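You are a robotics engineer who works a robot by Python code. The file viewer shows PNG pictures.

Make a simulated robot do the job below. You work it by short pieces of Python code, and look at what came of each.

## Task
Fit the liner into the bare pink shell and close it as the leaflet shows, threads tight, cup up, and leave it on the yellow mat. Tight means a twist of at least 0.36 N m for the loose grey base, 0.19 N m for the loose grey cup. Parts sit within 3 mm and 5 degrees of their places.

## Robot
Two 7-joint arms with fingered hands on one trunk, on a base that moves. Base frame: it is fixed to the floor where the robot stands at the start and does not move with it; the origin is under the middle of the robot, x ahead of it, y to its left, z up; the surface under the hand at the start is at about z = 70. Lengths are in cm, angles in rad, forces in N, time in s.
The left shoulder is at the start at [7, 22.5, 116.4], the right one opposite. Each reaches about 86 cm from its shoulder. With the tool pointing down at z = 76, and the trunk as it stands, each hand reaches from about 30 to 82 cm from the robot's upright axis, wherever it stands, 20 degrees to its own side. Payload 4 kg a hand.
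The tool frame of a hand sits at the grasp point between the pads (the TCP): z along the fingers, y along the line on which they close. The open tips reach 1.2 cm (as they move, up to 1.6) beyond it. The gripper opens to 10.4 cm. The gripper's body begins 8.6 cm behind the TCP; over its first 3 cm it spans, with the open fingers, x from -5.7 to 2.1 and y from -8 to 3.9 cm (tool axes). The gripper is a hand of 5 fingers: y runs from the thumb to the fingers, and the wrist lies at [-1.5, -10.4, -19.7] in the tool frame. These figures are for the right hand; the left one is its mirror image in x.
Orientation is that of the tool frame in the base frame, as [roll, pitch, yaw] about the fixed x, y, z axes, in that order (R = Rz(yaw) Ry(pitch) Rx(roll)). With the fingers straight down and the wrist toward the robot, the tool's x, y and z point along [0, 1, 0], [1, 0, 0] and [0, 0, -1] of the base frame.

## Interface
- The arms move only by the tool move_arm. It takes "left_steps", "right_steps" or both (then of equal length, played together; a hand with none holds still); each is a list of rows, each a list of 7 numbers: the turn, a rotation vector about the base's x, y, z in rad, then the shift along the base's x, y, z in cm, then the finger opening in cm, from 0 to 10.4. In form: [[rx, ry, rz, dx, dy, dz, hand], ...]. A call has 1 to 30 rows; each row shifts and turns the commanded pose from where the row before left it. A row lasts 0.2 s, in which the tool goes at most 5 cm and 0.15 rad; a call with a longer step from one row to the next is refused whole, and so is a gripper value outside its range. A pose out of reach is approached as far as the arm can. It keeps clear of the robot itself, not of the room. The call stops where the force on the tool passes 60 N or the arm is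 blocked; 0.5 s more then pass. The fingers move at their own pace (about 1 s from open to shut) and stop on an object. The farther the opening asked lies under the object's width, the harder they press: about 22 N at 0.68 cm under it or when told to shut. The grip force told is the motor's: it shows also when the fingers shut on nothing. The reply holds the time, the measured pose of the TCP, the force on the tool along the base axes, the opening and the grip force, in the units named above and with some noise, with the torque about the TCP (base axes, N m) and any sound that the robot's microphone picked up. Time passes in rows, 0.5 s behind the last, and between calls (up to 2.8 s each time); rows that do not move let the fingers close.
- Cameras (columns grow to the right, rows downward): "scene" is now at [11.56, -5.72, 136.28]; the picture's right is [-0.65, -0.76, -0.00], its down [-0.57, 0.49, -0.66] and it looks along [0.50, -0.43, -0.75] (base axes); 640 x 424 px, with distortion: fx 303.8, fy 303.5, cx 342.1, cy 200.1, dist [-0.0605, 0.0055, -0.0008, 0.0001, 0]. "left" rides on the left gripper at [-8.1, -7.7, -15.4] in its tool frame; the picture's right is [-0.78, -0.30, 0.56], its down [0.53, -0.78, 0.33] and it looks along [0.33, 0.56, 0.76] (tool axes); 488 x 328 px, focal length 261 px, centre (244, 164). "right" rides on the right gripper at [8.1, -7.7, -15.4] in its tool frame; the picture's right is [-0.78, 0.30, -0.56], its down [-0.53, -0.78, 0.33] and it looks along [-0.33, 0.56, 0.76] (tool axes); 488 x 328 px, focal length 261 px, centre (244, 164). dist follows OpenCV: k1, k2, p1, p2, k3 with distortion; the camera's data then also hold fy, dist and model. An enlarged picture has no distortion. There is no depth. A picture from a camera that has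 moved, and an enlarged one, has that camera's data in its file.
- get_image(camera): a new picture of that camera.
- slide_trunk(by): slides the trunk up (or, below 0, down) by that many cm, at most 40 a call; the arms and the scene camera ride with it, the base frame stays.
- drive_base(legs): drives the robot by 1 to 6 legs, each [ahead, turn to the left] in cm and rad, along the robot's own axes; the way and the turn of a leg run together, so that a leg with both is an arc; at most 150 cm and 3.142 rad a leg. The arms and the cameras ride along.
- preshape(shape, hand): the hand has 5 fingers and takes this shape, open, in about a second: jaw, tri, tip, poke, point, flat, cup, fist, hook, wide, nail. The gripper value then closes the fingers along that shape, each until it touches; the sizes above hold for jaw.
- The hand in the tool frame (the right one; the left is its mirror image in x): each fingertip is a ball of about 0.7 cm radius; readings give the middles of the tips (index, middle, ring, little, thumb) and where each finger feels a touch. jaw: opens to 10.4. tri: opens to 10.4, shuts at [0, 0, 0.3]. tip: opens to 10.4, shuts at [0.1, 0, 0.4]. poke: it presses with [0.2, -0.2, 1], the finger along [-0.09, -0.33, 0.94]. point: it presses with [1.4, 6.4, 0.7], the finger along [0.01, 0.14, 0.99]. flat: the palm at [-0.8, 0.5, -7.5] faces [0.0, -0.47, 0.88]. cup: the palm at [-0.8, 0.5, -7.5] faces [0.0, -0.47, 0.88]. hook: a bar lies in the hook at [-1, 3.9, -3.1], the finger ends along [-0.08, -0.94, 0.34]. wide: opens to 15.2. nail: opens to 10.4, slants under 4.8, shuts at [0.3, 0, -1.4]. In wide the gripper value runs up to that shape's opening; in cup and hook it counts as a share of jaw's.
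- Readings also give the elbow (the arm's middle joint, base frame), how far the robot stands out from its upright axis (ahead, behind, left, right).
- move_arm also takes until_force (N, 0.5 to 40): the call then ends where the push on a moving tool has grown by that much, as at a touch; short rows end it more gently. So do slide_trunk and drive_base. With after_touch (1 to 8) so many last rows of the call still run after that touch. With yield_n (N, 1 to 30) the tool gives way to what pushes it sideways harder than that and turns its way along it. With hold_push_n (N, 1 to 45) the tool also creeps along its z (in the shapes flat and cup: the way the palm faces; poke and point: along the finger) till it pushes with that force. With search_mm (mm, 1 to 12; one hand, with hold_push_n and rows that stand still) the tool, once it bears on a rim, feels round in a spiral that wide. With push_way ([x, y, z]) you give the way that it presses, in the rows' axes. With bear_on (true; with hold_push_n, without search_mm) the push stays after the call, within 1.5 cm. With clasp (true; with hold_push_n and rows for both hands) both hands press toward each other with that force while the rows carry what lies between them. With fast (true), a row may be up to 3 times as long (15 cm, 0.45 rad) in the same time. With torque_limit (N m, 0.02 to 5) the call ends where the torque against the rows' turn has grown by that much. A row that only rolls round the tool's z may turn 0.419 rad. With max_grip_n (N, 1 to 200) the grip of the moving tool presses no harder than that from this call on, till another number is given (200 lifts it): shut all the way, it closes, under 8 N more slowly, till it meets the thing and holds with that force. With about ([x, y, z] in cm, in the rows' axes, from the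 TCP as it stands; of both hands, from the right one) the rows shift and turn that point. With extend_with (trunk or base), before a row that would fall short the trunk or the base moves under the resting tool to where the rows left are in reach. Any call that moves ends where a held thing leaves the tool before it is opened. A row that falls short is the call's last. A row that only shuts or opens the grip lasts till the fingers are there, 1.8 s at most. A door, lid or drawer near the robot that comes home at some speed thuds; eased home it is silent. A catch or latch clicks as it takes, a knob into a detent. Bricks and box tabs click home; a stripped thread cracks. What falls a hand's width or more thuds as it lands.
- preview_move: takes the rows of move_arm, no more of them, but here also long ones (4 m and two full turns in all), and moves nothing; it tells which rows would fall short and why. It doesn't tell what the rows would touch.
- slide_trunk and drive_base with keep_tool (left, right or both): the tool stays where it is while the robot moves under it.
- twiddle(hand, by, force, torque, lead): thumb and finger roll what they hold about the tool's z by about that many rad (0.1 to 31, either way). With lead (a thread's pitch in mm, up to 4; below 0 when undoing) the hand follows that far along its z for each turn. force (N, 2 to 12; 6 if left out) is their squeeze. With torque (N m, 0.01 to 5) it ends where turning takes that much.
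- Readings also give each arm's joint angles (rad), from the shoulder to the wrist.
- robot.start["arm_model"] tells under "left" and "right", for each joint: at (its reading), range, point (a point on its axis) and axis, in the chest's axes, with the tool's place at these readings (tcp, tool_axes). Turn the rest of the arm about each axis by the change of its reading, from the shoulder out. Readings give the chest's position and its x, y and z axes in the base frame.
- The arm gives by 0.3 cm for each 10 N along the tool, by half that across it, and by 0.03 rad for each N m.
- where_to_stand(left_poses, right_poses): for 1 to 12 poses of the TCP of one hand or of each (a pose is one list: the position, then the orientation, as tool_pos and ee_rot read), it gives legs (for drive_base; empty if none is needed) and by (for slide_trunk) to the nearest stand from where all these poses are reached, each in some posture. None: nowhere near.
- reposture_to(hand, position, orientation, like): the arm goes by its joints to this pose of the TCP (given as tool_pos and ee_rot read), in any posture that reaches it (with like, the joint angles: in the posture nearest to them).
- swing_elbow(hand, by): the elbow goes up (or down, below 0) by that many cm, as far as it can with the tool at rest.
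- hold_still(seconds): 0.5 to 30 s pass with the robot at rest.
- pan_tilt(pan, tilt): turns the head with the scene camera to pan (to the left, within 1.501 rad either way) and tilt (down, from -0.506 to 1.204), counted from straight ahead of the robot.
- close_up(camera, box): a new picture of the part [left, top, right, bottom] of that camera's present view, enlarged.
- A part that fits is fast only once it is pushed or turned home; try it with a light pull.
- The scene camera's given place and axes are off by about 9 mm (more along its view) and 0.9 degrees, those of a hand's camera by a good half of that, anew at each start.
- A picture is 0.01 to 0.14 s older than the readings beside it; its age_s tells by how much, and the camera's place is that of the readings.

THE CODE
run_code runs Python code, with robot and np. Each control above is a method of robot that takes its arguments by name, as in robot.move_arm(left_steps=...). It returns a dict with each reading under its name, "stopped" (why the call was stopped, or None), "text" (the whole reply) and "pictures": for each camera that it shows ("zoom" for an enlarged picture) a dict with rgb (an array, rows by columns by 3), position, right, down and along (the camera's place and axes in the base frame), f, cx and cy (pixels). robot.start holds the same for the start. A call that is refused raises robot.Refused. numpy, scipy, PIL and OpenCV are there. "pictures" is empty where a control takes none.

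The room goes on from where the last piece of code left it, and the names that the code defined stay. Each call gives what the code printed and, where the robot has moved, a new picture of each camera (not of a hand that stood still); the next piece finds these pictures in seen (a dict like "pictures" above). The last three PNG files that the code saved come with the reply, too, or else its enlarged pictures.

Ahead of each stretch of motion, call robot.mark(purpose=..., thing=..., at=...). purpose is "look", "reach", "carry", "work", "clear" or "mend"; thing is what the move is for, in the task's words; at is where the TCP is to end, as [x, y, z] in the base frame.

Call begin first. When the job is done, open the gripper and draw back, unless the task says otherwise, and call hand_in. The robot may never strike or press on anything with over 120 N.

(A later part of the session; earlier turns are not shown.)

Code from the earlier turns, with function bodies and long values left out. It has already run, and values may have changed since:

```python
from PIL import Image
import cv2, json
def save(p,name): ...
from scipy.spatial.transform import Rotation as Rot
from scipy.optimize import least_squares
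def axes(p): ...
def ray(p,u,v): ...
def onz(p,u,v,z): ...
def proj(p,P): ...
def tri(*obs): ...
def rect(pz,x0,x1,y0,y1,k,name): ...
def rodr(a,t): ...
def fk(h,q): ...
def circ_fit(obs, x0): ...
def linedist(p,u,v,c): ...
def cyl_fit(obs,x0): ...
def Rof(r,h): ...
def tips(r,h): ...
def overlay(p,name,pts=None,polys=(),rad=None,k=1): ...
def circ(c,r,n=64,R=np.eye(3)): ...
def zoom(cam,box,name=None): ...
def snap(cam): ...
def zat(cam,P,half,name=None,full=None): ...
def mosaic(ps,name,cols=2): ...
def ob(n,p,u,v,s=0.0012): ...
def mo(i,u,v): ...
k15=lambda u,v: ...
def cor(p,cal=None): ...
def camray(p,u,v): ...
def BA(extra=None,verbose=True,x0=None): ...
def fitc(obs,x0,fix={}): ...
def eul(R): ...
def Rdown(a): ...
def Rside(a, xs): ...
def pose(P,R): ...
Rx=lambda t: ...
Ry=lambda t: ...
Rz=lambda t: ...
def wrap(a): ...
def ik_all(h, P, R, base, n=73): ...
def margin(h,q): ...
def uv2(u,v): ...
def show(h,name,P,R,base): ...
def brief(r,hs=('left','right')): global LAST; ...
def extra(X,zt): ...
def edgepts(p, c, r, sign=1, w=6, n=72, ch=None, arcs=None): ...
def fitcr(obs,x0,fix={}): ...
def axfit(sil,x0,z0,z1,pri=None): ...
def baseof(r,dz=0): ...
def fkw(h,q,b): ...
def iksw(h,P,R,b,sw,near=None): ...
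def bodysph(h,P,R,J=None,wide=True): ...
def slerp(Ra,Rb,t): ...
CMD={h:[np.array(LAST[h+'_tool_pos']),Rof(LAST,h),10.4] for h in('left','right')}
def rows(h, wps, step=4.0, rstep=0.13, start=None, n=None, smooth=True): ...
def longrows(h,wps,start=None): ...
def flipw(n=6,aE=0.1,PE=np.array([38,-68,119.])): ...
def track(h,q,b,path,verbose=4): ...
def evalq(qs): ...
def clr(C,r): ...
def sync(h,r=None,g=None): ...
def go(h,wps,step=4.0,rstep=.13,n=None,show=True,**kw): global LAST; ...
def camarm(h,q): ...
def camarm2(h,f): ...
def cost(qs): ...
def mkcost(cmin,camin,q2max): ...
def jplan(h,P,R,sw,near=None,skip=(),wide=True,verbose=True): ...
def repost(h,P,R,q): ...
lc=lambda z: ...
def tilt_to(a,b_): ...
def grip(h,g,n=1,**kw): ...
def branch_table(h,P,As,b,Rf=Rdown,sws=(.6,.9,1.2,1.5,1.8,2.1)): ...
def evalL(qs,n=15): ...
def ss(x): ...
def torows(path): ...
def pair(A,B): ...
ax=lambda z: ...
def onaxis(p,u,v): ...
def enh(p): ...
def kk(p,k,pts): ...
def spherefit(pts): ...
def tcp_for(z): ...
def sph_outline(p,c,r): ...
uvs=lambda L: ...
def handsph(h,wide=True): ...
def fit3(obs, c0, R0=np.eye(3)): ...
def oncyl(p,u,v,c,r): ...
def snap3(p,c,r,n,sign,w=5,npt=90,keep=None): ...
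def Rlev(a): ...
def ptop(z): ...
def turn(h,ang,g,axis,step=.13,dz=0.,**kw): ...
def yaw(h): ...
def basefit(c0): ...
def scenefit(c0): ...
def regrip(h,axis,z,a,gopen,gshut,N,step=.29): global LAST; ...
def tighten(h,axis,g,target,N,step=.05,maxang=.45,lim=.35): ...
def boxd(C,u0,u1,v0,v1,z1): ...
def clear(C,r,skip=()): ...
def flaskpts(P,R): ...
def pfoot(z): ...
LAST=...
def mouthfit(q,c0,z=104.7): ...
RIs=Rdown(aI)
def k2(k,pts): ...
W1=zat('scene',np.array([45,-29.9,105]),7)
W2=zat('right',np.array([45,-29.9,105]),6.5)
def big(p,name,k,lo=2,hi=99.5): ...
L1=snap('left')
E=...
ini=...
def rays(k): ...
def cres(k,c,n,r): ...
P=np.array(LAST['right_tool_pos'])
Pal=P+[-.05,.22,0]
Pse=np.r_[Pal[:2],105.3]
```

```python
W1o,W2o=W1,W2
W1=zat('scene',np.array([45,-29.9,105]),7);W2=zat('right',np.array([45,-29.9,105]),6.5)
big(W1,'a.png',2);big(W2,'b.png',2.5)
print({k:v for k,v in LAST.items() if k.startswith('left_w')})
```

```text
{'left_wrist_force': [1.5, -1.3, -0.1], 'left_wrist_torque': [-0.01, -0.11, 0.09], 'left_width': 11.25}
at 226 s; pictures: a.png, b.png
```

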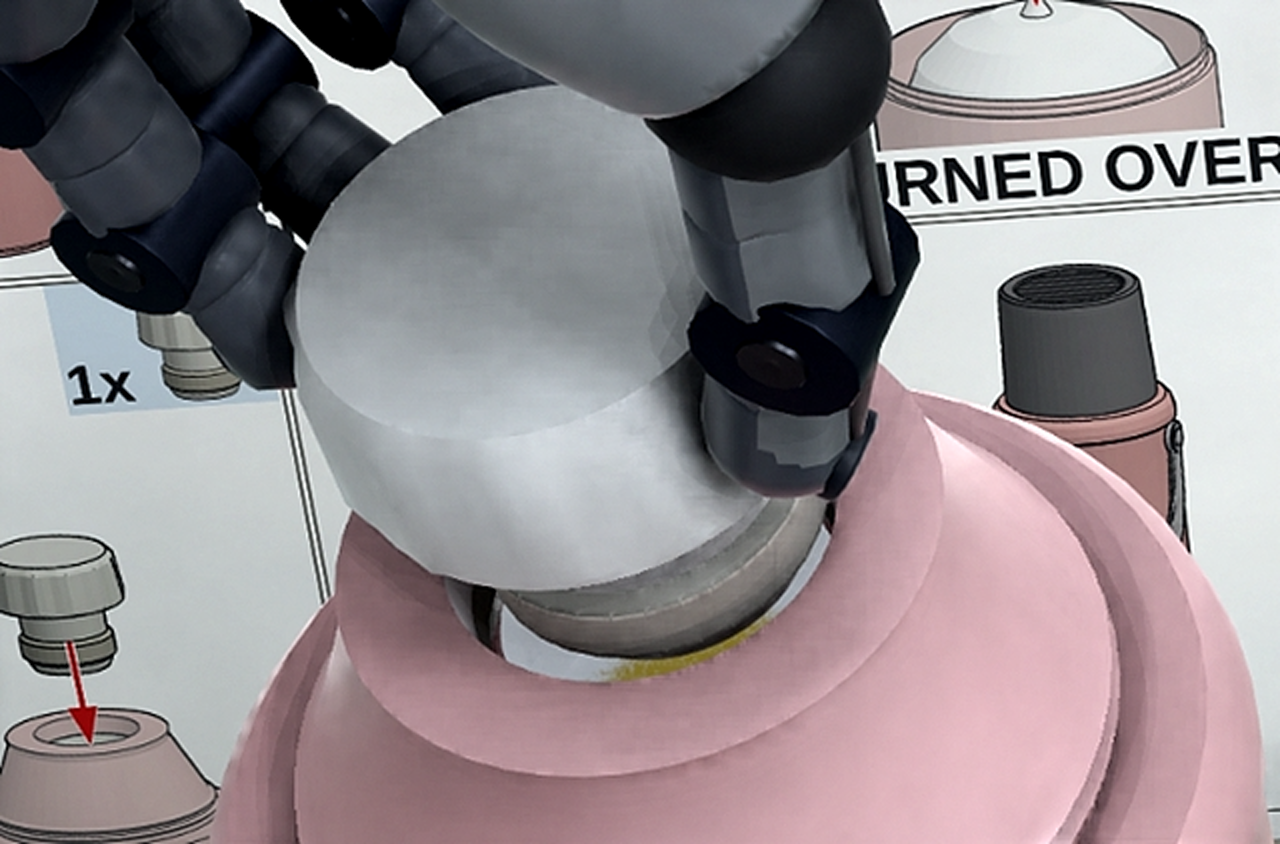

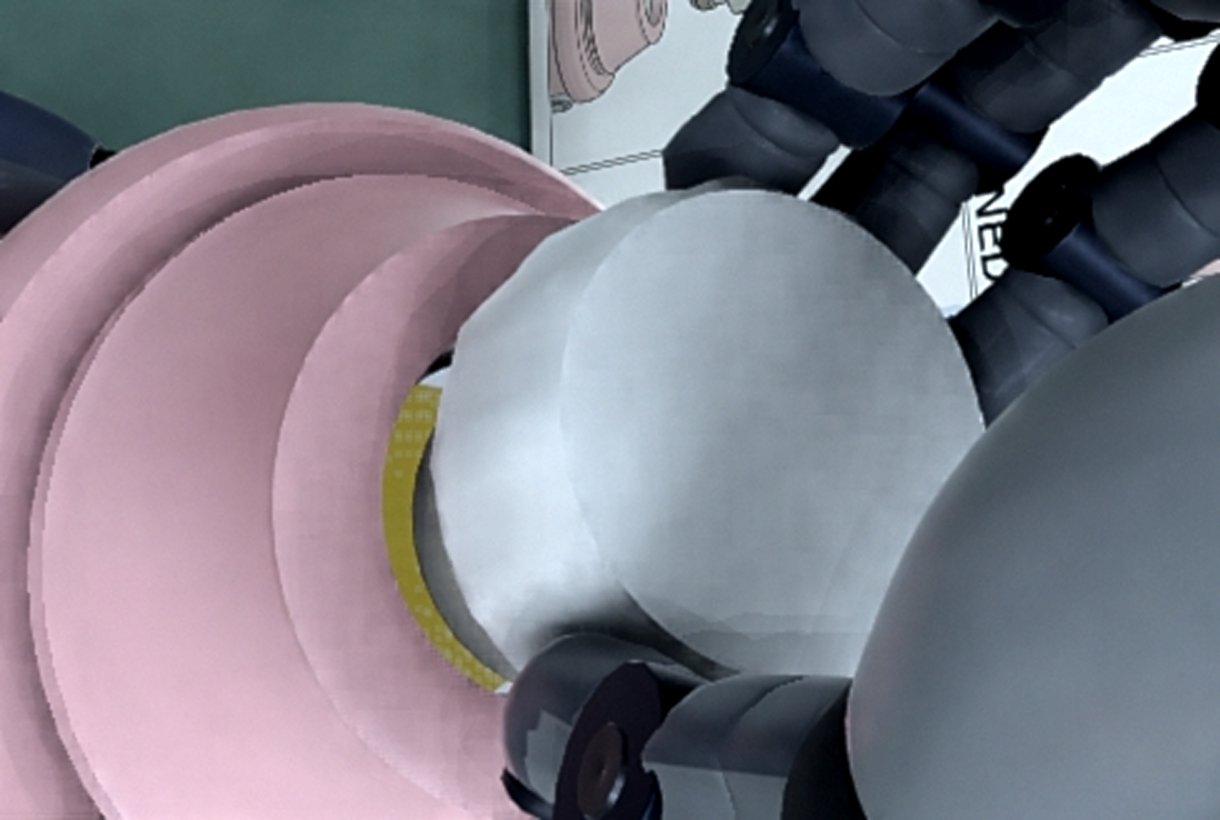

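```python
E0=E
E={'top':([(297,295),(305,245),(340,190),(400,138),(470,102),(550,86),(680,365),(620,402),(540,430),(460,438),(390,425),(335,390),(305,345)],[(562,400),(575,320),(615,248),(680,200),(740,190),(810,203),(880,245),(940,315),(980,410),(570,485),(600,560),(650,622),(720,670)]),
'hb':([(347,505),(390,548),(440,574),(500,588),(560,591),(620,580),(680,557),(730,526),(765,498)],[(435,470),(443,385),(463,325),(520,262),(555,235),(443,545),(470,615),(515,672)]),
'bt':([(510,597),(560,613),(620,616),(690,600),(740,570),(780,530),(795,503)],[]),
'bb':([(505,605),(550,640),(620,658),(690,652),(750,622),(795,575),(825,515)],[(413,510),(422,455),(435,425),(420,575),(450,635),(505,685)]),
'mo':(E0['mo'][0],[(273,495),(290,390),(340,300),(410,245),(285,595),(330,705),(400,770)]),
'mi':(E0['mi'][0],[(384,490),(398,415),(425,372),(450,350),(392,560),(435,640),(495,690)])}
def rr(W,k,pts):
    pre=[ray(cor(W),*uv) for uv in k2(k,pts)];return np.array([x for x,y in pre]).reshape(-1,3),np.array([y for x,y in pre]).reshape(-1,3)
def cr(OD,c,n,r,sh=0):
    O,D=OD;O=O+sh;t=((c-O)@n)/(D@n);return np.linalg.norm(O+D*t[:,None]-c,axis=1)-r
data=[{k:(rr(A,2,v[0]),rr(B,2.5,v[1])) for k,v in EE.items()} for EE,A,B in((E0,W1o,W2o),(E,W1,W2))]
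ks=['top','hb','bt','bb'];Z=np.array([0,0,1.])
def res(x,rb=None):
    out=[];rad=x[:4];dep=np.r_[0,x[4:7]];ro,ri=x[7:9];m=np.r_[x[9:11],103.9]
    for j,d in enumerate(data):
        y=x[11+7*j:18+7*j];n=np.r_[y[3:5],1];n/=np.linalg.norm(n);sh=np.r_[y[5:7],0]
        for i,k in enumerate(ks):
            for c in(0,1):out.append(cr(d[k][c],y[:3]-n*dep[i],n,rad[i],sh*c))
        for k,r_ in(('mo',ro),('mi',ri)):
            for c in(0,1):out.append(cr(d[k][c],m,Z,r_,sh*c))
    out.append([(x[2]-x[3])*3])
    return np.concatenate(out)
x0=np.r_[2.25,2.58,1.8,1.8,2.1,3.9,4.7,3.24,2.1,44.8,-30,[44.7,-30,108.6,0,0,0,0]*2]
s=least_squares(res,x0,loss='cauchy',f_scale=.03);x=s.x
print(np.round(x[:11],3),np.median(abs(s.fun)))
for j in(0,1):
    y=x[11+7*j:18+7*j];n=np.r_[y[3:5],1];n/=np.linalg.norm(n);print(np.round(y,3),'band bottom',y[:3]-n*x[6])
```

```text
[  2.23   2.61   1.82   1.82   2.08   3.87   4.71   3.25   2.07  44.78
 -29.91] 0.016162841539068662
[ 44.78 -30.04 108.65  -0.02   0.02   0.14   0.18] band bottom [ 44.89 -30.14 103.94]
[ 44.53 -29.8  108.58  -0.06   0.07   0.21   0.26] band bottom [ 44.8  -30.15 103.89]
at 226 s; pictures: none, as the robot has not moved
```

```python
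P=np.array(LAST['right_tool_pos']);R=Rof(LAST,'right')
Bc=np.array([44.80,-30.15,103.89]);Bl=R.T@(Bc-P);print(Bl)
Rn=Rot.from_rotvec([.06,.05,0]).as_matrix()@R
Pn=np.array([44.76,-29.9,104.15])-Rn@Bl;print(Pn)
robot.mark(purpose='mend',thing='white stopper: off the rim, upright and centred over the mouth',at=[float(x) for x in Pn])
r=go('right',[(P+[0,0,.3],R,2.8),(Pn,Rn,2.8)],step=.4,rstep=.04)
W1p,W2p=W1,W2
W1=zat('scene',np.array([45,-29.9,105]),7);W2=zat('right',np.array([45,-29.9,105]),6.5)
big(W1,'a.png',2);big(W2,'b.png',2.5)
```

```text
[-0.64 -0.18  3.92]
[ 44.74 -29.52 108.11]
  > right joints allow a turn about the tool's z of: [2.793, -3.142]
  > stops so far: 1
right pos [44.82, -29.54, 108.04] rot [-3.138, -0.079, 2.22] F [0.1, -0.5, -0.1] T [0.01, -0.02, 0.0] w 3.7 g 13.1
   q [1.295, 0.257, -0.897, 1.998, 1.262, -1.635, 0.524] E [28.61, -60.66, 108.74] {'right_shape': 'wide', 'right_fingertips': [[0.58, 2.48, 0.47], [-1.13, 2.65, 0.44], [-2.71, 1.92, 0.01], [-4.19, 2.12, -1.19], [0.0, -3.13, 0.32]], 'right_touch': [[0.44, 2.08, 0.52], [-0.94, 2.27, 0.47], None, None, [0.03, -2.56, 0.4]], "right joints allow a turn about the tool's z of": [2.793, -3.142]}
t 226.8 base [4.56, -19.15, -0.386] chest [4.43, -19.25, 116.47]
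at 227 s; pictures: scene, right, a.png, b.png
```

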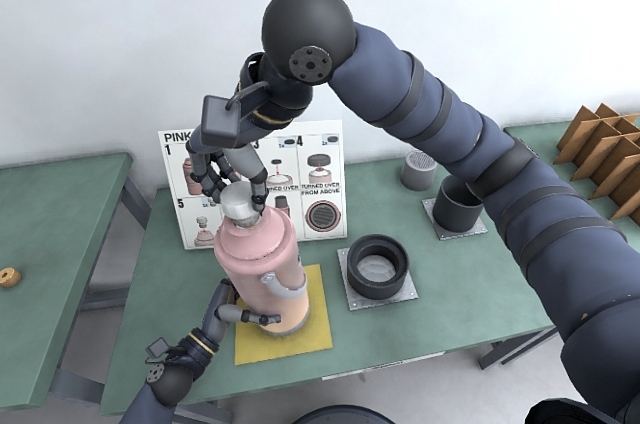

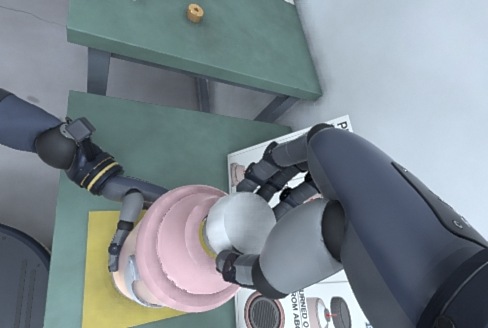

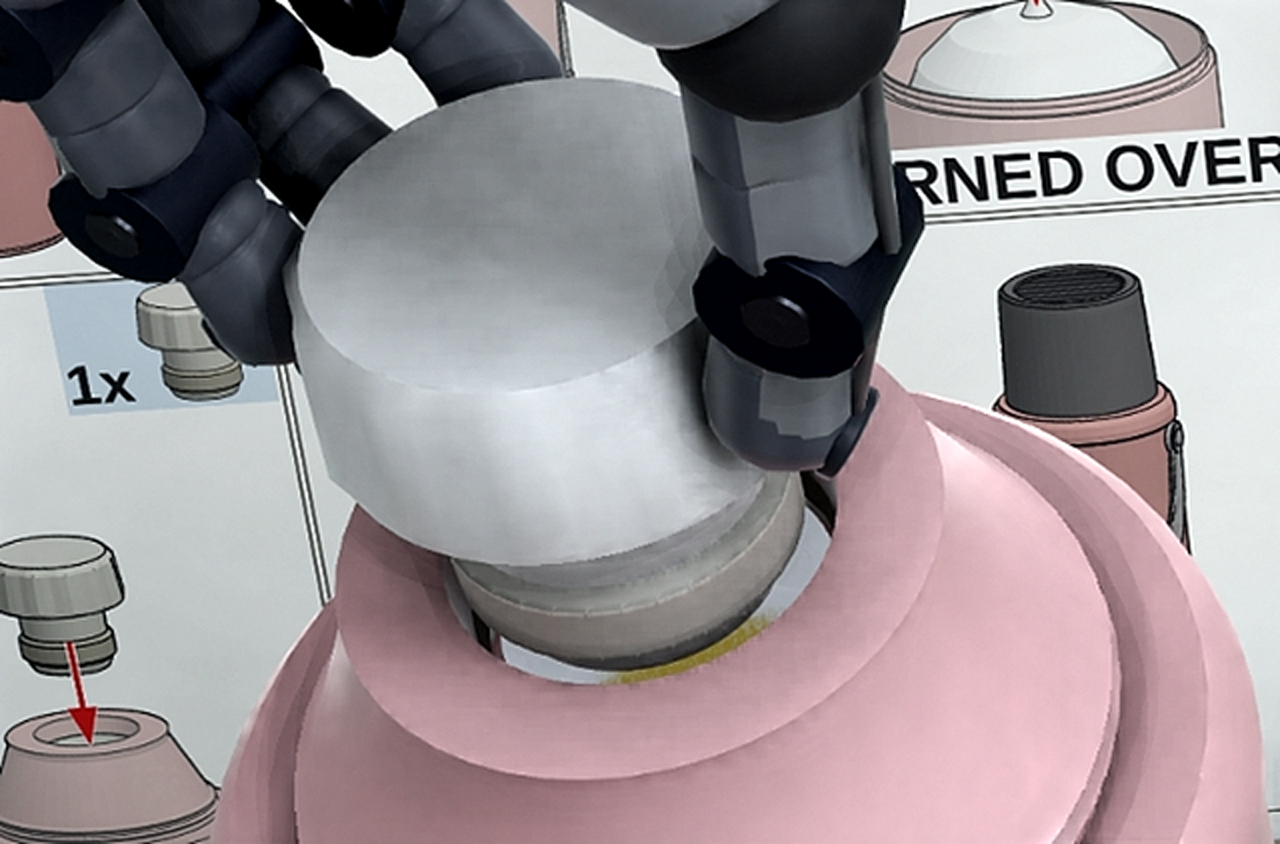

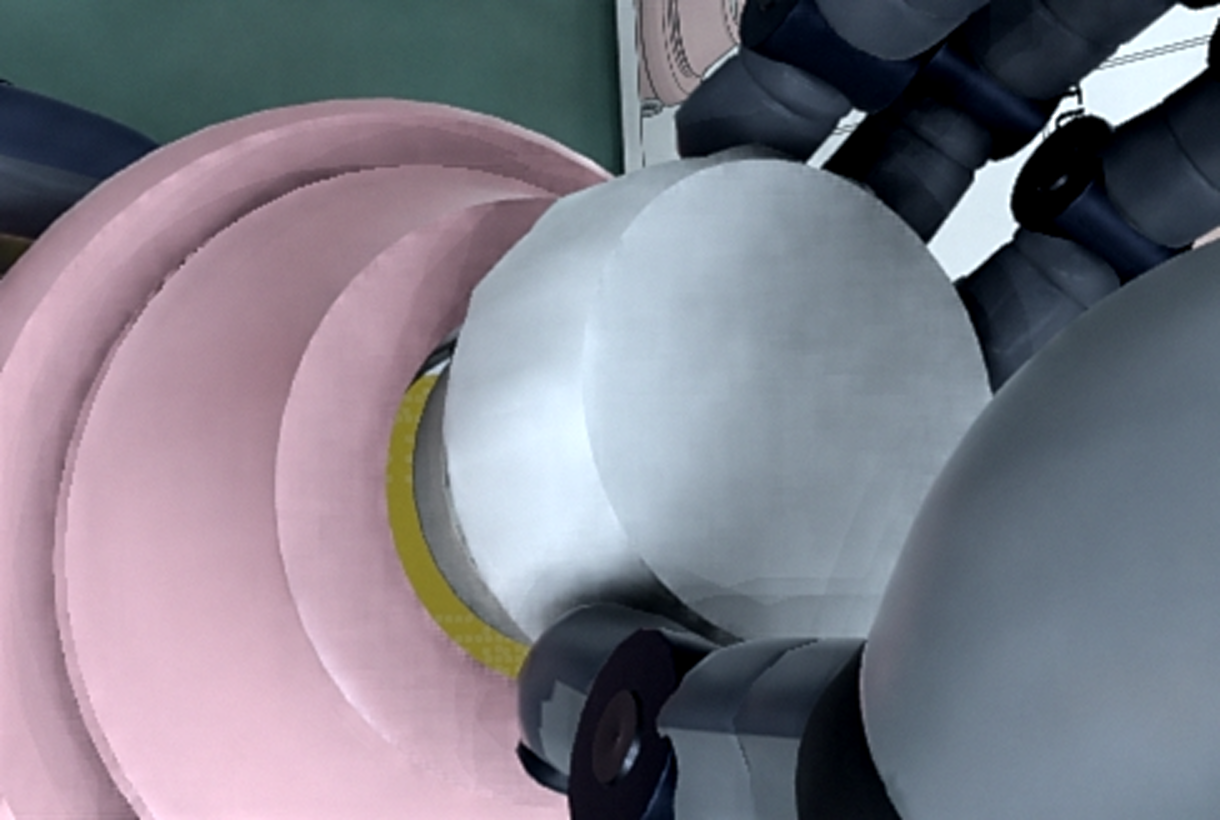

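```python
E1=E
E={'top':([(298,275),(308,225),(345,170),(400,125),(470,94),(560,77),(640,83),(690,322),(620,365),(540,388),(460,392),(390,380),(335,348),(308,315)],[(583,370),(595,285),(635,210),(700,168),(760,158),(830,172),(900,215),(955,285),(990,385),(593,460),(625,535),(675,600),(735,638)]),
'hb':([(331,478),(375,520),(430,550),(490,564),(550,565),(610,557),(670,536),(720,508),(760,475)],[(445,420),(455,350),(472,290),(520,228),(558,197),(452,490),(480,575),(520,630)]),
'bt':([(457,565),(490,597),(540,612),(600,614),(660,600),(720,565),(765,520),(785,482)],[]),
'bb':([(480,618),(530,655),(600,670),(670,660),(740,622),(785,565),(803,505)],[(413,470),(420,410),(440,375),(422,540),(460,600),(520,640)]),
'mo':([(337,603),(346,668),(402,738),(482,769),(580,779),(702,755),(812,698),(892,617),(938,522),(941,452)],[(277,480),(295,375),(345,285),(415,228),(290,585),(335,695),(400,755)]),
'mi':([(446,570),(458,615),(503,660),(600,685),(700,668),(772,621),(822,557),(840,492)],[(388,480),(400,405),(430,355),(455,330),(400,560),(445,635),(510,680)])}
data=data[:2]+[{k:(rr(W1,2,v[0]),rr(W2,2.5,v[1])) for k,v in E.items()}]
x0=np.r_[x[:25],x[11:18]]
s=least_squares(res,x0,loss='cauchy',f_scale=.03);x=s.x
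print(np.round(x[:11],3),np.median(abs(s.fun)))
for j in(0,1,2):
    y=x[11+7*j:18+7*j];n=np.r_[y[3:5],1];n/=np.linalg.norm(n);print(np.round(y,3),'band bottom',y[:3]-n*x[6])
```

```text
[  2.23   2.61   1.82   1.81   2.09   3.88   4.75   3.26   2.08  44.78
 -29.91] 0.0175006874205903
[ 44.76 -30.04 108.69  -0.02   0.02   0.13   0.18] band bottom [ 44.87 -30.13 103.94]
[ 44.52 -29.81 108.59  -0.06   0.07   0.2    0.25] band bottom [ 44.8  -30.15 103.86]
[ 44.94 -29.98 108.52   0.02  -0.03   0.07   0.1 ] band bottom [ 44.86 -29.82 103.76]
at 227 s; pictures: none, as the robot has not moved
```

```python
P=np.array(LAST['right_tool_pos']);R=Rof(LAST,'right')
Bc=np.array([44.86,-29.82,103.76]);Bl=R.T@(Bc-P);print(Bl)
Pc,Rc,_=CMD['right']
Rn=Rot.from_rotvec([-.028,-.02,0]).as_matrix()@R
Pn=np.array([44.77,-29.92,103.7])-Rn@Bl;print(Pn,Pc,P)
sync('right')
Pse=np.r_[Pn[:2],105.2]
robot.mark(purpose='carry',thing='white stopper into the mouth of the flask',at=[float(x) for x in Pse])
r=go('right',[(Pn,Rn,2.8),(Pse,Rn,2.8)],step=.3,rstep=.04,until_force=6)
W1=zat('scene',np.array([45,-29.9,105]),7);W2=zat('right',np.array([45,-29.9,105]),6.5)
big(W1,'a.png',2);big(W2,'b.png',2.5)
```

```text
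[-0.58 -0.12  4.25]
[ 44.64 -29.52 107.97] [ 44.74 -29.52 108.11] [ 44.82 -29.54 108.04]
STOPPED: stopped in row 8 (right hand): the force on the tool changed by as much as was asked; the commanded pose now lies on the row's line, as far along as the tool got
  > right joints allow a turn about the tool's z of: [2.793, -3.142]
  > stops so far: 1
  > stopped in row 8 (right hand): the force on the tool changed by as much as was asked; the commanded pose now lies on the row's line, as far along as the tool got
right pos [44.59, -29.5, 106.67] rot [-3.14, -0.049, 2.219] F [-0.1, -0.7, 1.5] T [-0.02, -0.02, -0.01] w 3.77 g 17.0
   q [1.279, 0.264, -0.925, 2.03, 1.218, -1.627, 0.529] E [28.64, -61.07, 108.56] {'right_shape': 'wide', 'right_fingertips': [[0.58, 2.48, 0.47], [-1.06, 2.61, 0.42], [-2.71, 1.92, 0.01], [-4.19, 2.12, -1.19], [0.0, -3.13, 0.32]], 'right_touch': [[0.41, 2.07, 0.47], [-0.89, 2.24, 0.44], None, None, [-0.02, -2.56, 0.38]], "right joints allow a turn about the tool's z of": [2.793, -3.142]}
t 229.0 base [4.56, -19.15, -0.386] chest [4.39, -19.26, 116.47]
at 229 s; pictures: scene, right, a.png, b.png
```

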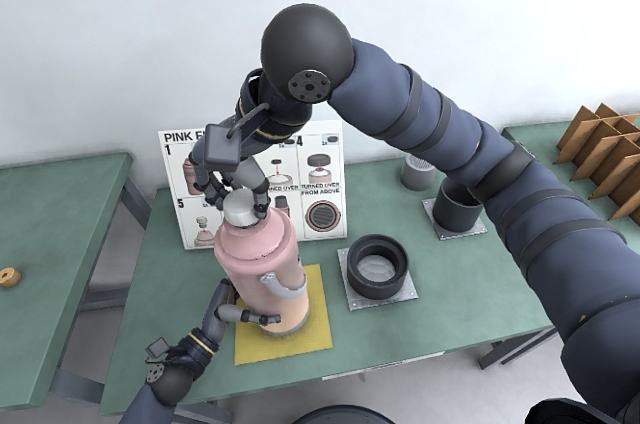

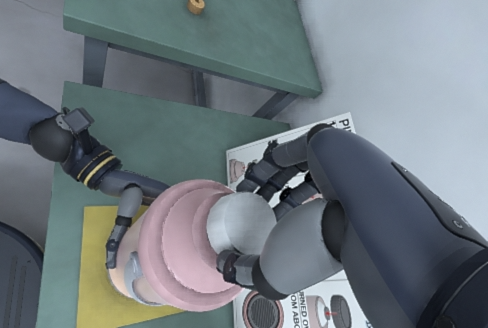

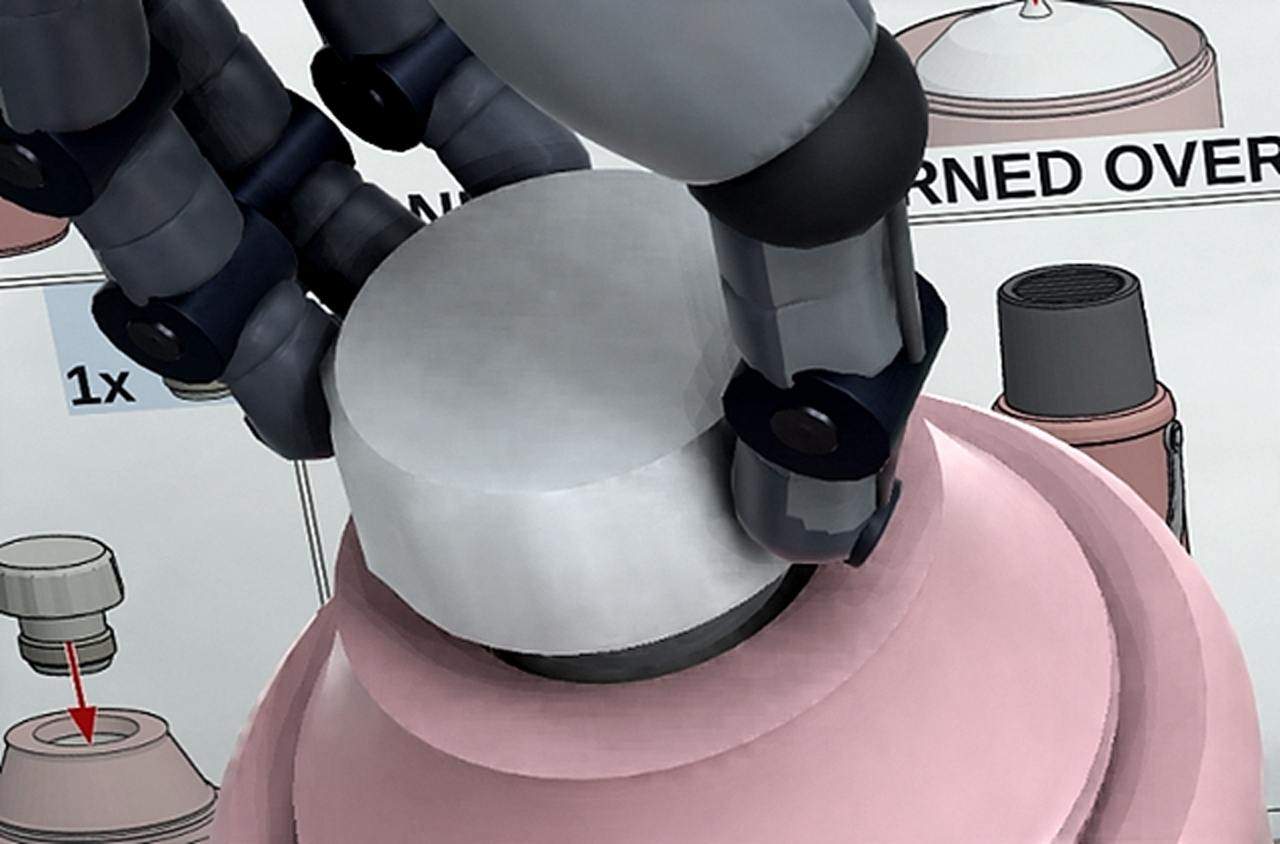

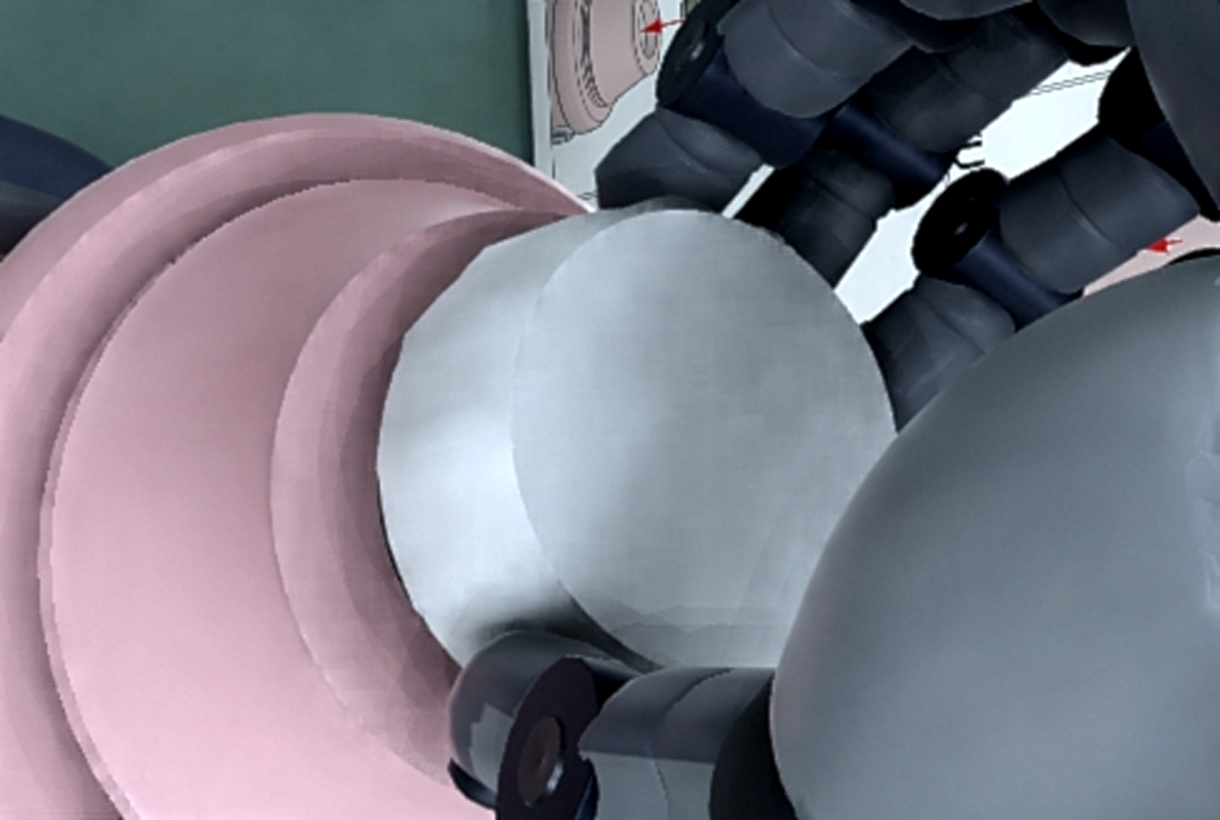

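```python
P=np.array(LAST['right_tool_pos'])
robot.mark(purpose='work',thing='press the white stopper home',at=[float(P[0]),float(P[1]),105.5])
r=robot.move_arm(right_steps=[[0,0,0,0,0,0,2.4]]*9,hold_push_n=12,push_way=[0,0,-1],max_grip_n=24);brief(r);sync('right',g=2.4)
W1=zat('scene',np.array([45,-29.9,105]),7);W2=zat('right',np.array([45,-29.9,105]),6.5)
big(W1,'a.png',2);big(W2,'b.png',2.5)
```

```text
> right joints allow a turn about the tool's z of: [2.793, -3.316]
  > stops so far: 1
left pos [45.31, -29.33, 82.38] rot [1.425, 1.56, -0.367] F [2.8, 0.5, 0.0] T [0.0, 0.04, -0.02] w 11.14 g 18.5
   q [-0.295, 0.428, -0.323, 1.861, 2.238, -0.374, -0.405] E [17.88, 13.35, 86.98] {'left_mean force': [2.46, 0.56, -0.01], 'left_shape': 'wide', 'left_fingertips': [[-0.63, 6.09, 0.14], [1.1, 5.95, 0.41], [2.7, 5.96, 0.09], [4.34, 5.81, -2.08], [-0.01, -6.84, -0.28]], 'left_touch': [[-0.88, 4.72, -2.43], [1.11, 5.43, 0.44], [2.66, 5.4, 0.27], None, [-0.14, -5.89, -2.13]]}
right pos [44.51, -29.64, 106.64] rot [3.139, -0.046, 2.218] F [-1.9, -2.4, 11.6] T [0.0, 0.05, 0.0] w 3.65 g 21.8
   q [1.274, 0.267, -0.927, 2.032, 1.213, -1.621, 0.525] E [28.24, -61.22, 107.97] {'right_mean force': [-0.77, -1.67, 11.62], 'right_shape': 'wide', 'right_fingertips': [[0.48, 2.5, 0.36], [-1.07, 2.67, 0.47], [-2.71, 1.92, 0.01], [-4.19, 2.12, -1.19], [-0.03, -2.97, 0.31]], 'right_touch': [[0.38, 2.14, 0.46], [-0.96, 2.31, 0.43], None, None, [0.03, -2.61, 0.36]], "right joints allow a turn about the tool's z of": [2.793, -3.316]}
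t 231.6 base [4.56, -19.15, -0.386] chest [4.3, -19.36, 116.43]
at 232 s; pictures: scene, a.png, b.png
```

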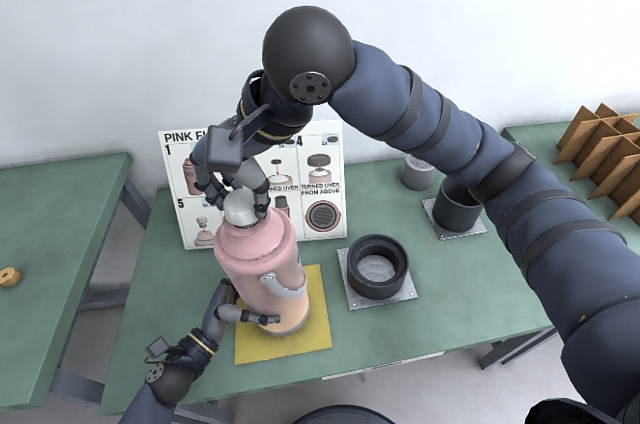

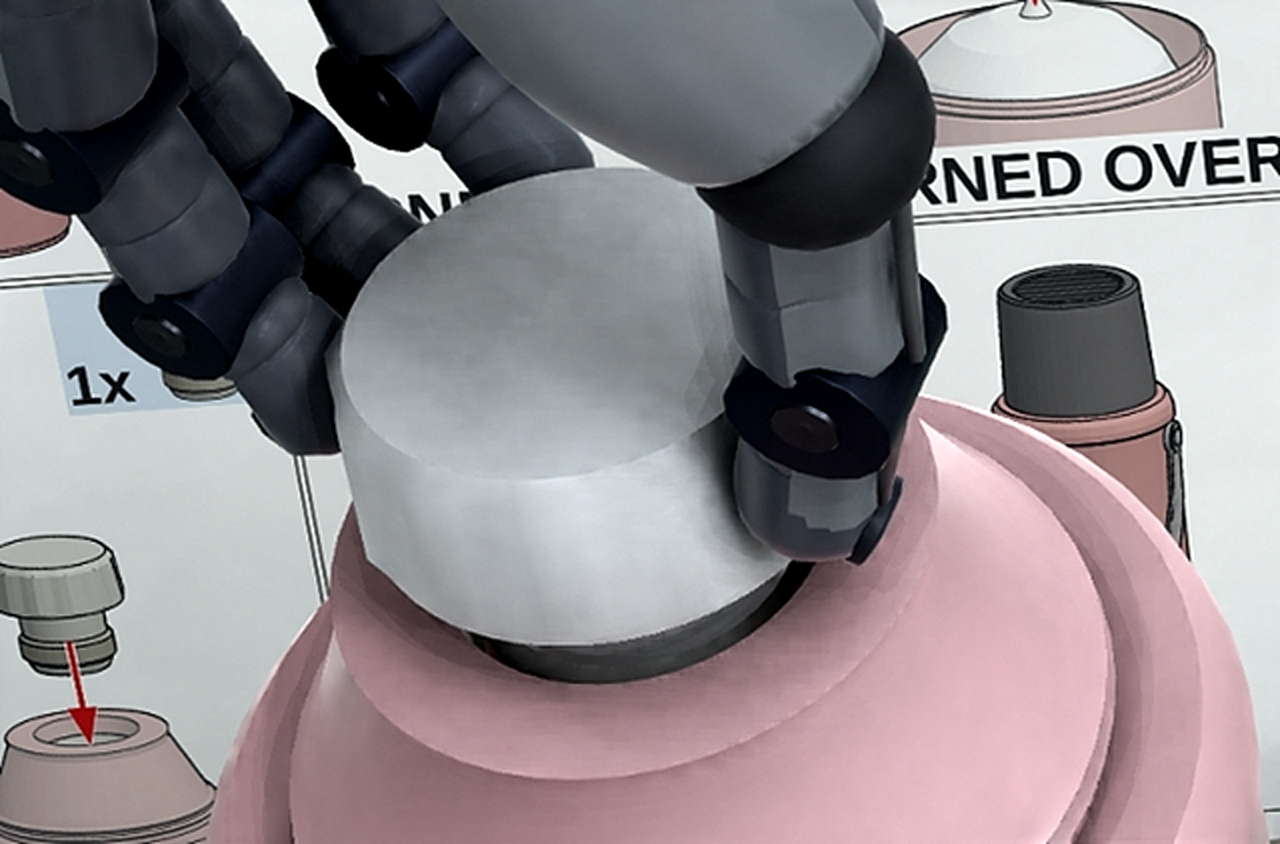

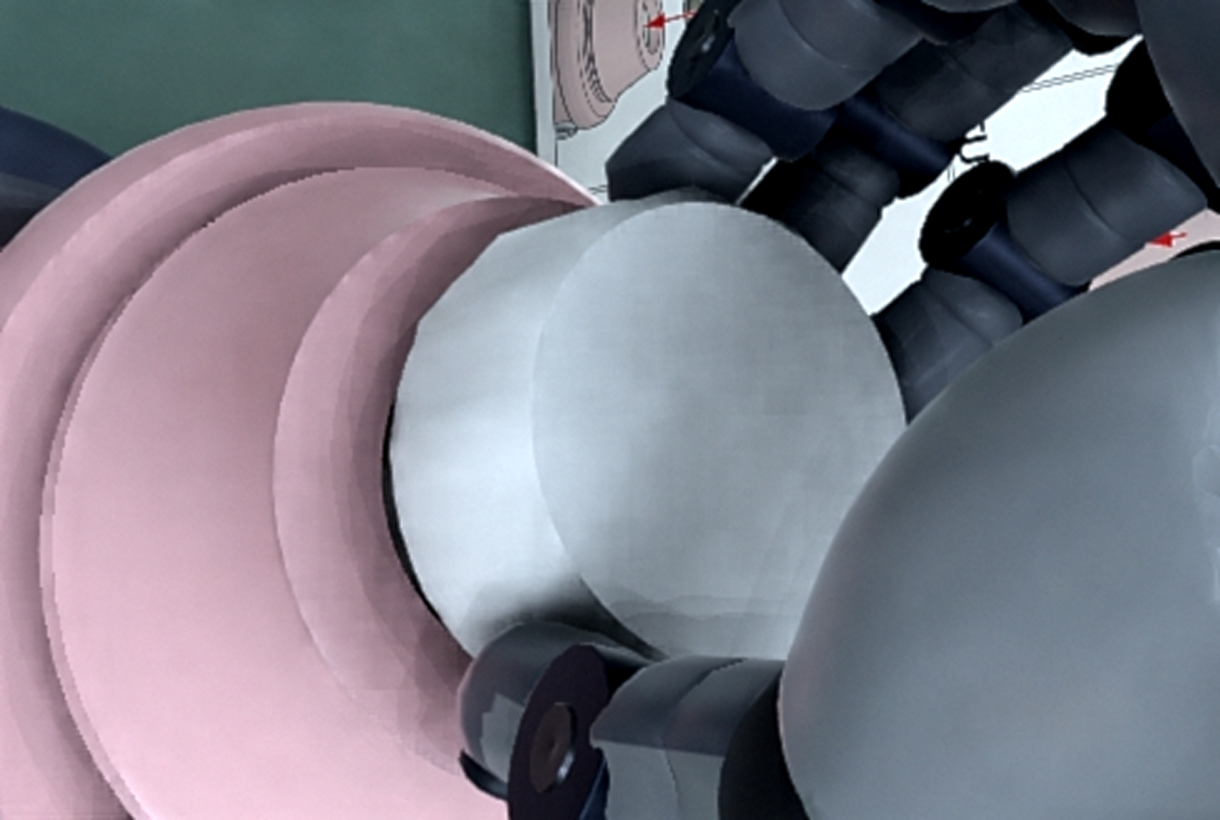

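```python
L1=snap('left');Image.fromarray(L1['rgb']).save('c.png')
Z6=zoom('left',[65,45,165,125],None);big(Z6,'a.png',2.5)
Z5=zoom('left',[0,0,90,70],None);big(Z5,'b.png',2.5)
```

```text
at 232 s; pictures: c.png, a.png, b.png
```

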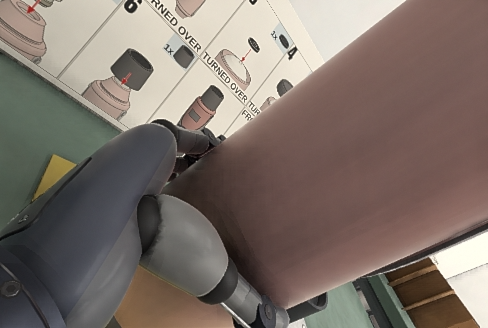

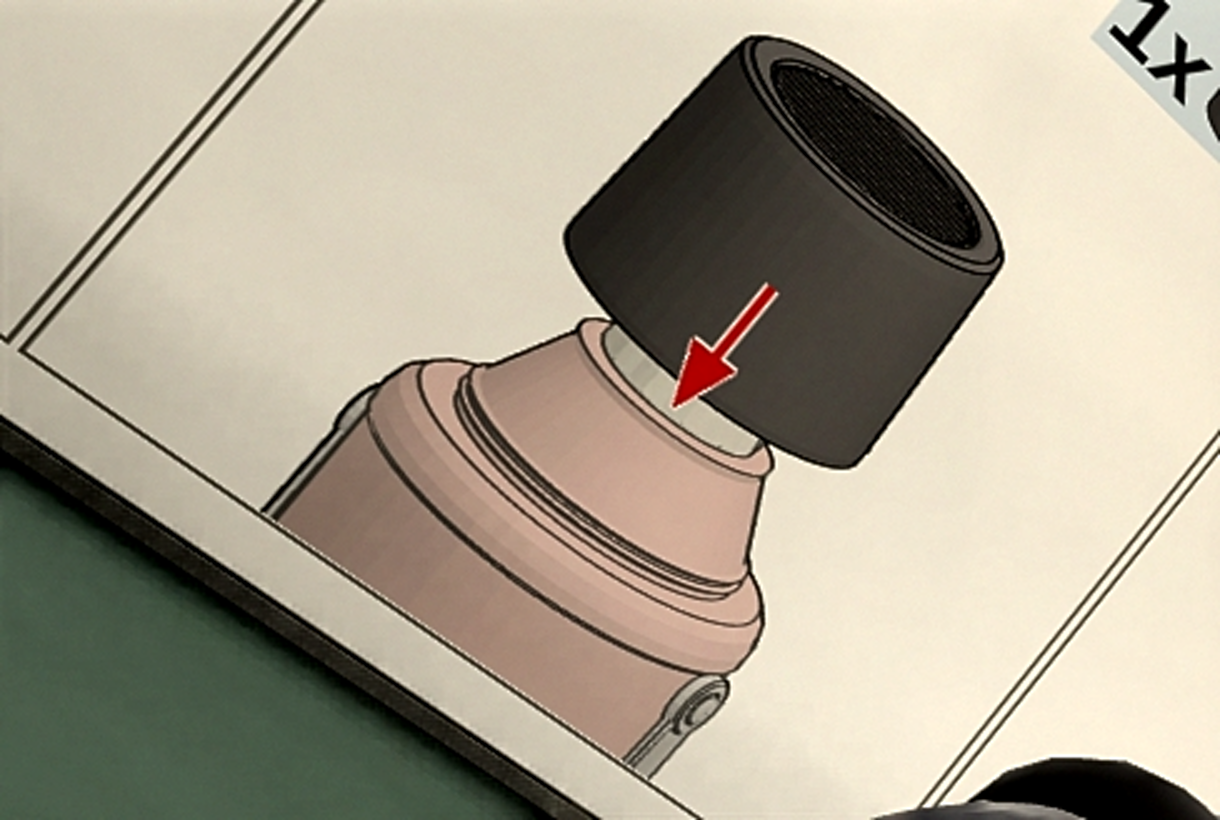

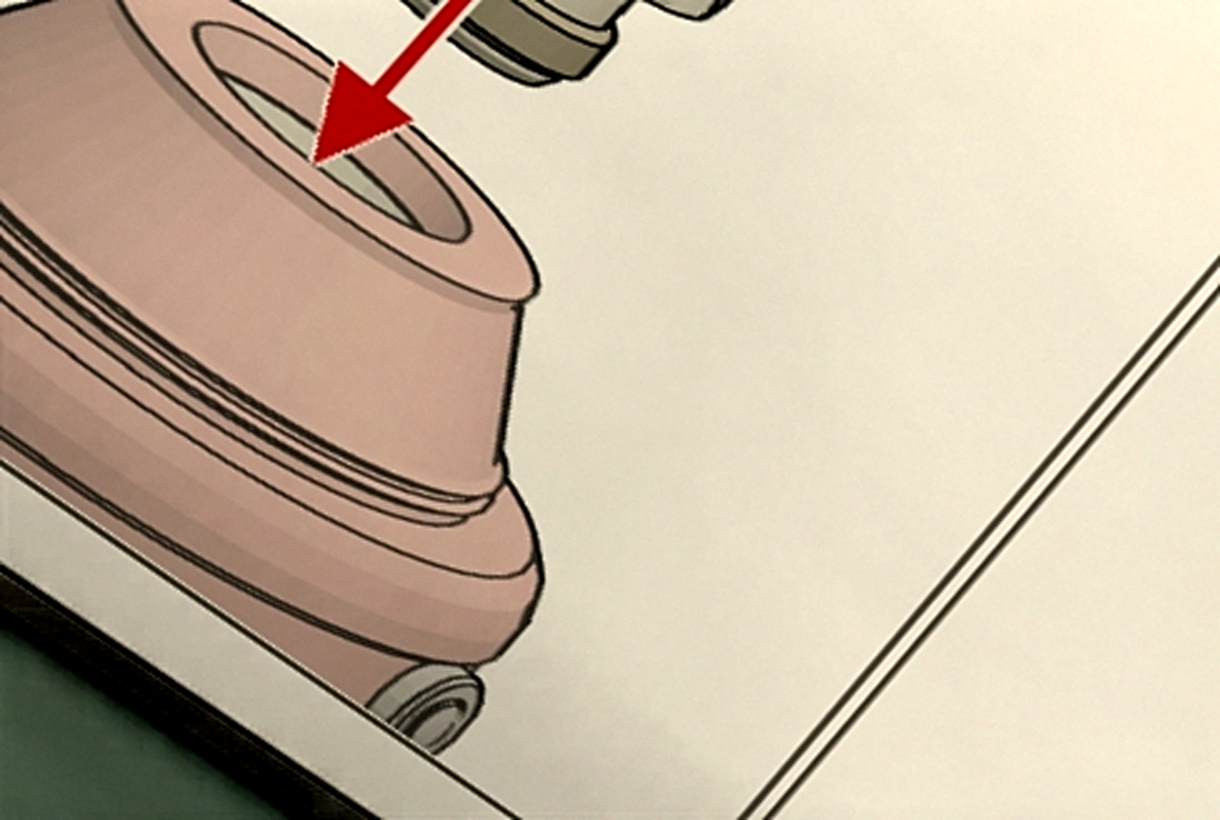

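```python
E={'top':([(342,350),(355,300),(395,250),(450,207),(520,178),(600,167),(670,175),(720,415),(660,452),(590,474),(510,479),(440,466),(380,432),(350,395)],[(532,400),(545,320),(580,250),(640,210),(700,202),(770,220),(830,260),(880,325),(905,410),(540,480),(570,555),(615,620),(665,657)]),
'hb':([(366,560),(405,603),(465,632),(530,645),(590,645),(650,635),(710,613),(750,590),(785,565)],[(390,460),(400,385),(420,320),(460,272),(497,235),(398,530),(425,595),(465,650)]),
'bt':([],[]),'bb':([],[]),
'mo':([(333,600),(342,665),(398,738),(478,769),(578,779),(698,755),(808,698),(888,617),(933,522),(937,452)],[(275,470),(292,365),(340,278),(410,222),(287,570),(330,675)]),
'mi':([(500,662),(600,685),(700,667),(770,621),(810,575)],[(383,480),(392,410),(392,545),(420,600)])}
data=data[:3]+[{k:(rr(W1,2,v[0]),rr(W2,2.5,v[1])) for k,v in E.items()}]
x0=np.r_[x[:32],x[25:32]-[0,0,1.3,0,0,0,0]]
s=least_squares(res,x0,loss='cauchy',f_scale=.03);x=s.x
print(np.round(x[:11],3),np.median(abs(s.fun)))
for j in range(4):
    y=x[11+7*j:18+7*j];n=np.r_[y[3:5],1];n/=np.linalg.norm(n);print(np.round(y,3),'band bottom',y[:3]-n*x[6],'head underside',y[:3]-n*x[4])
print(fitcr([(W1,k2(2,E['mo'][0]))],[44.8,-30,103.9,3.25],{2:103.9,3:3.25}))
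```

```text
[  2.23   2.61   1.82   1.81   2.1    3.89   4.76   3.26   2.08  44.76
 -29.91] 0.017352985555836975
[ 44.7  -30.04 108.75  -0.03   0.02   0.11   0.18] band bottom [ 44.83 -30.13 103.99] head underside [ 44.76 -30.08 106.65]
[ 44.49 -29.8  108.63  -0.06   0.07   0.19   0.26] band bottom [ 44.77 -30.14 103.9 ] head underside [ 44.61 -29.95 106.54]
[ 44.92 -29.97 108.54   0.01  -0.03   0.06   0.1 ] band bottom [ 44.85 -29.82 103.78] head underside [ 44.89 -29.9  106.44]
[ 44.82 -30.02 107.22   0.01  -0.07   0.1    0.07] band bottom [ 44.77 -29.71 102.47] head underside [ 44.79 -29.88 105.12]
(array([ 44.73, -29.84, 103.9 ,   3.25]), 0.025)
at 232 s; pictures: none, as the robot has not moved
```

```python
P=np.array(LAST['right_tool_pos']);R=Rof(LAST,'right');sync('right',g=2.4)
Rn=Rot.from_rotvec([-.035,-.005,0]).as_matrix()@R
Pn=P+[0,.07,.25]
robot.mark(purpose='mend',thing="white stopper: off the liner's lip and upright",at=[float(v) for v in Pn])
r=go('right',[(Pn,Rn,2.4)],n=2)
W1=zat('scene',np.array([45,-29.9,105]),7);W2=zat('right',np.array([45,-29.9,105]),6.5)
big(W1,'a.png',2);big(W2,'b.png',2.5)
```

```text
> right joints allow a turn about the tool's z of: [2.618, -3.142]
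  > stops so far: 1
right pos [44.49, -29.49, 106.73] rot [-3.125, -0.015, 2.215] F [-1.1, -1.0, 7.9] T [0.05, -0.02, 0.0] w 3.61 g 22.1
   q [1.297, 0.253, -0.942, 2.028, 1.206, -1.644, 0.532] E [28.96, -60.96, 108.6] {'right_shape': 'wide', 'right_fingertips': [[0.48, 2.5, 0.36], [-1.02, 2.69, 0.4], [-2.71, 1.92, 0.01], [-4.19, 2.12, -1.19], [-0.03, -2.97, 0.31]], 'right_touch': [[0.34, 2.03, 0.39], [-1.01, 2.38, 0.39], None, None, [0.07, -2.67, 0.4]], "right joints allow a turn about the tool's z of": [2.618, -3.142]}
t 232.4 base [4.55, -19.15, -0.386] chest [4.32, -19.35, 116.43]
at 232 s; pictures: scene, a.png, b.png
```

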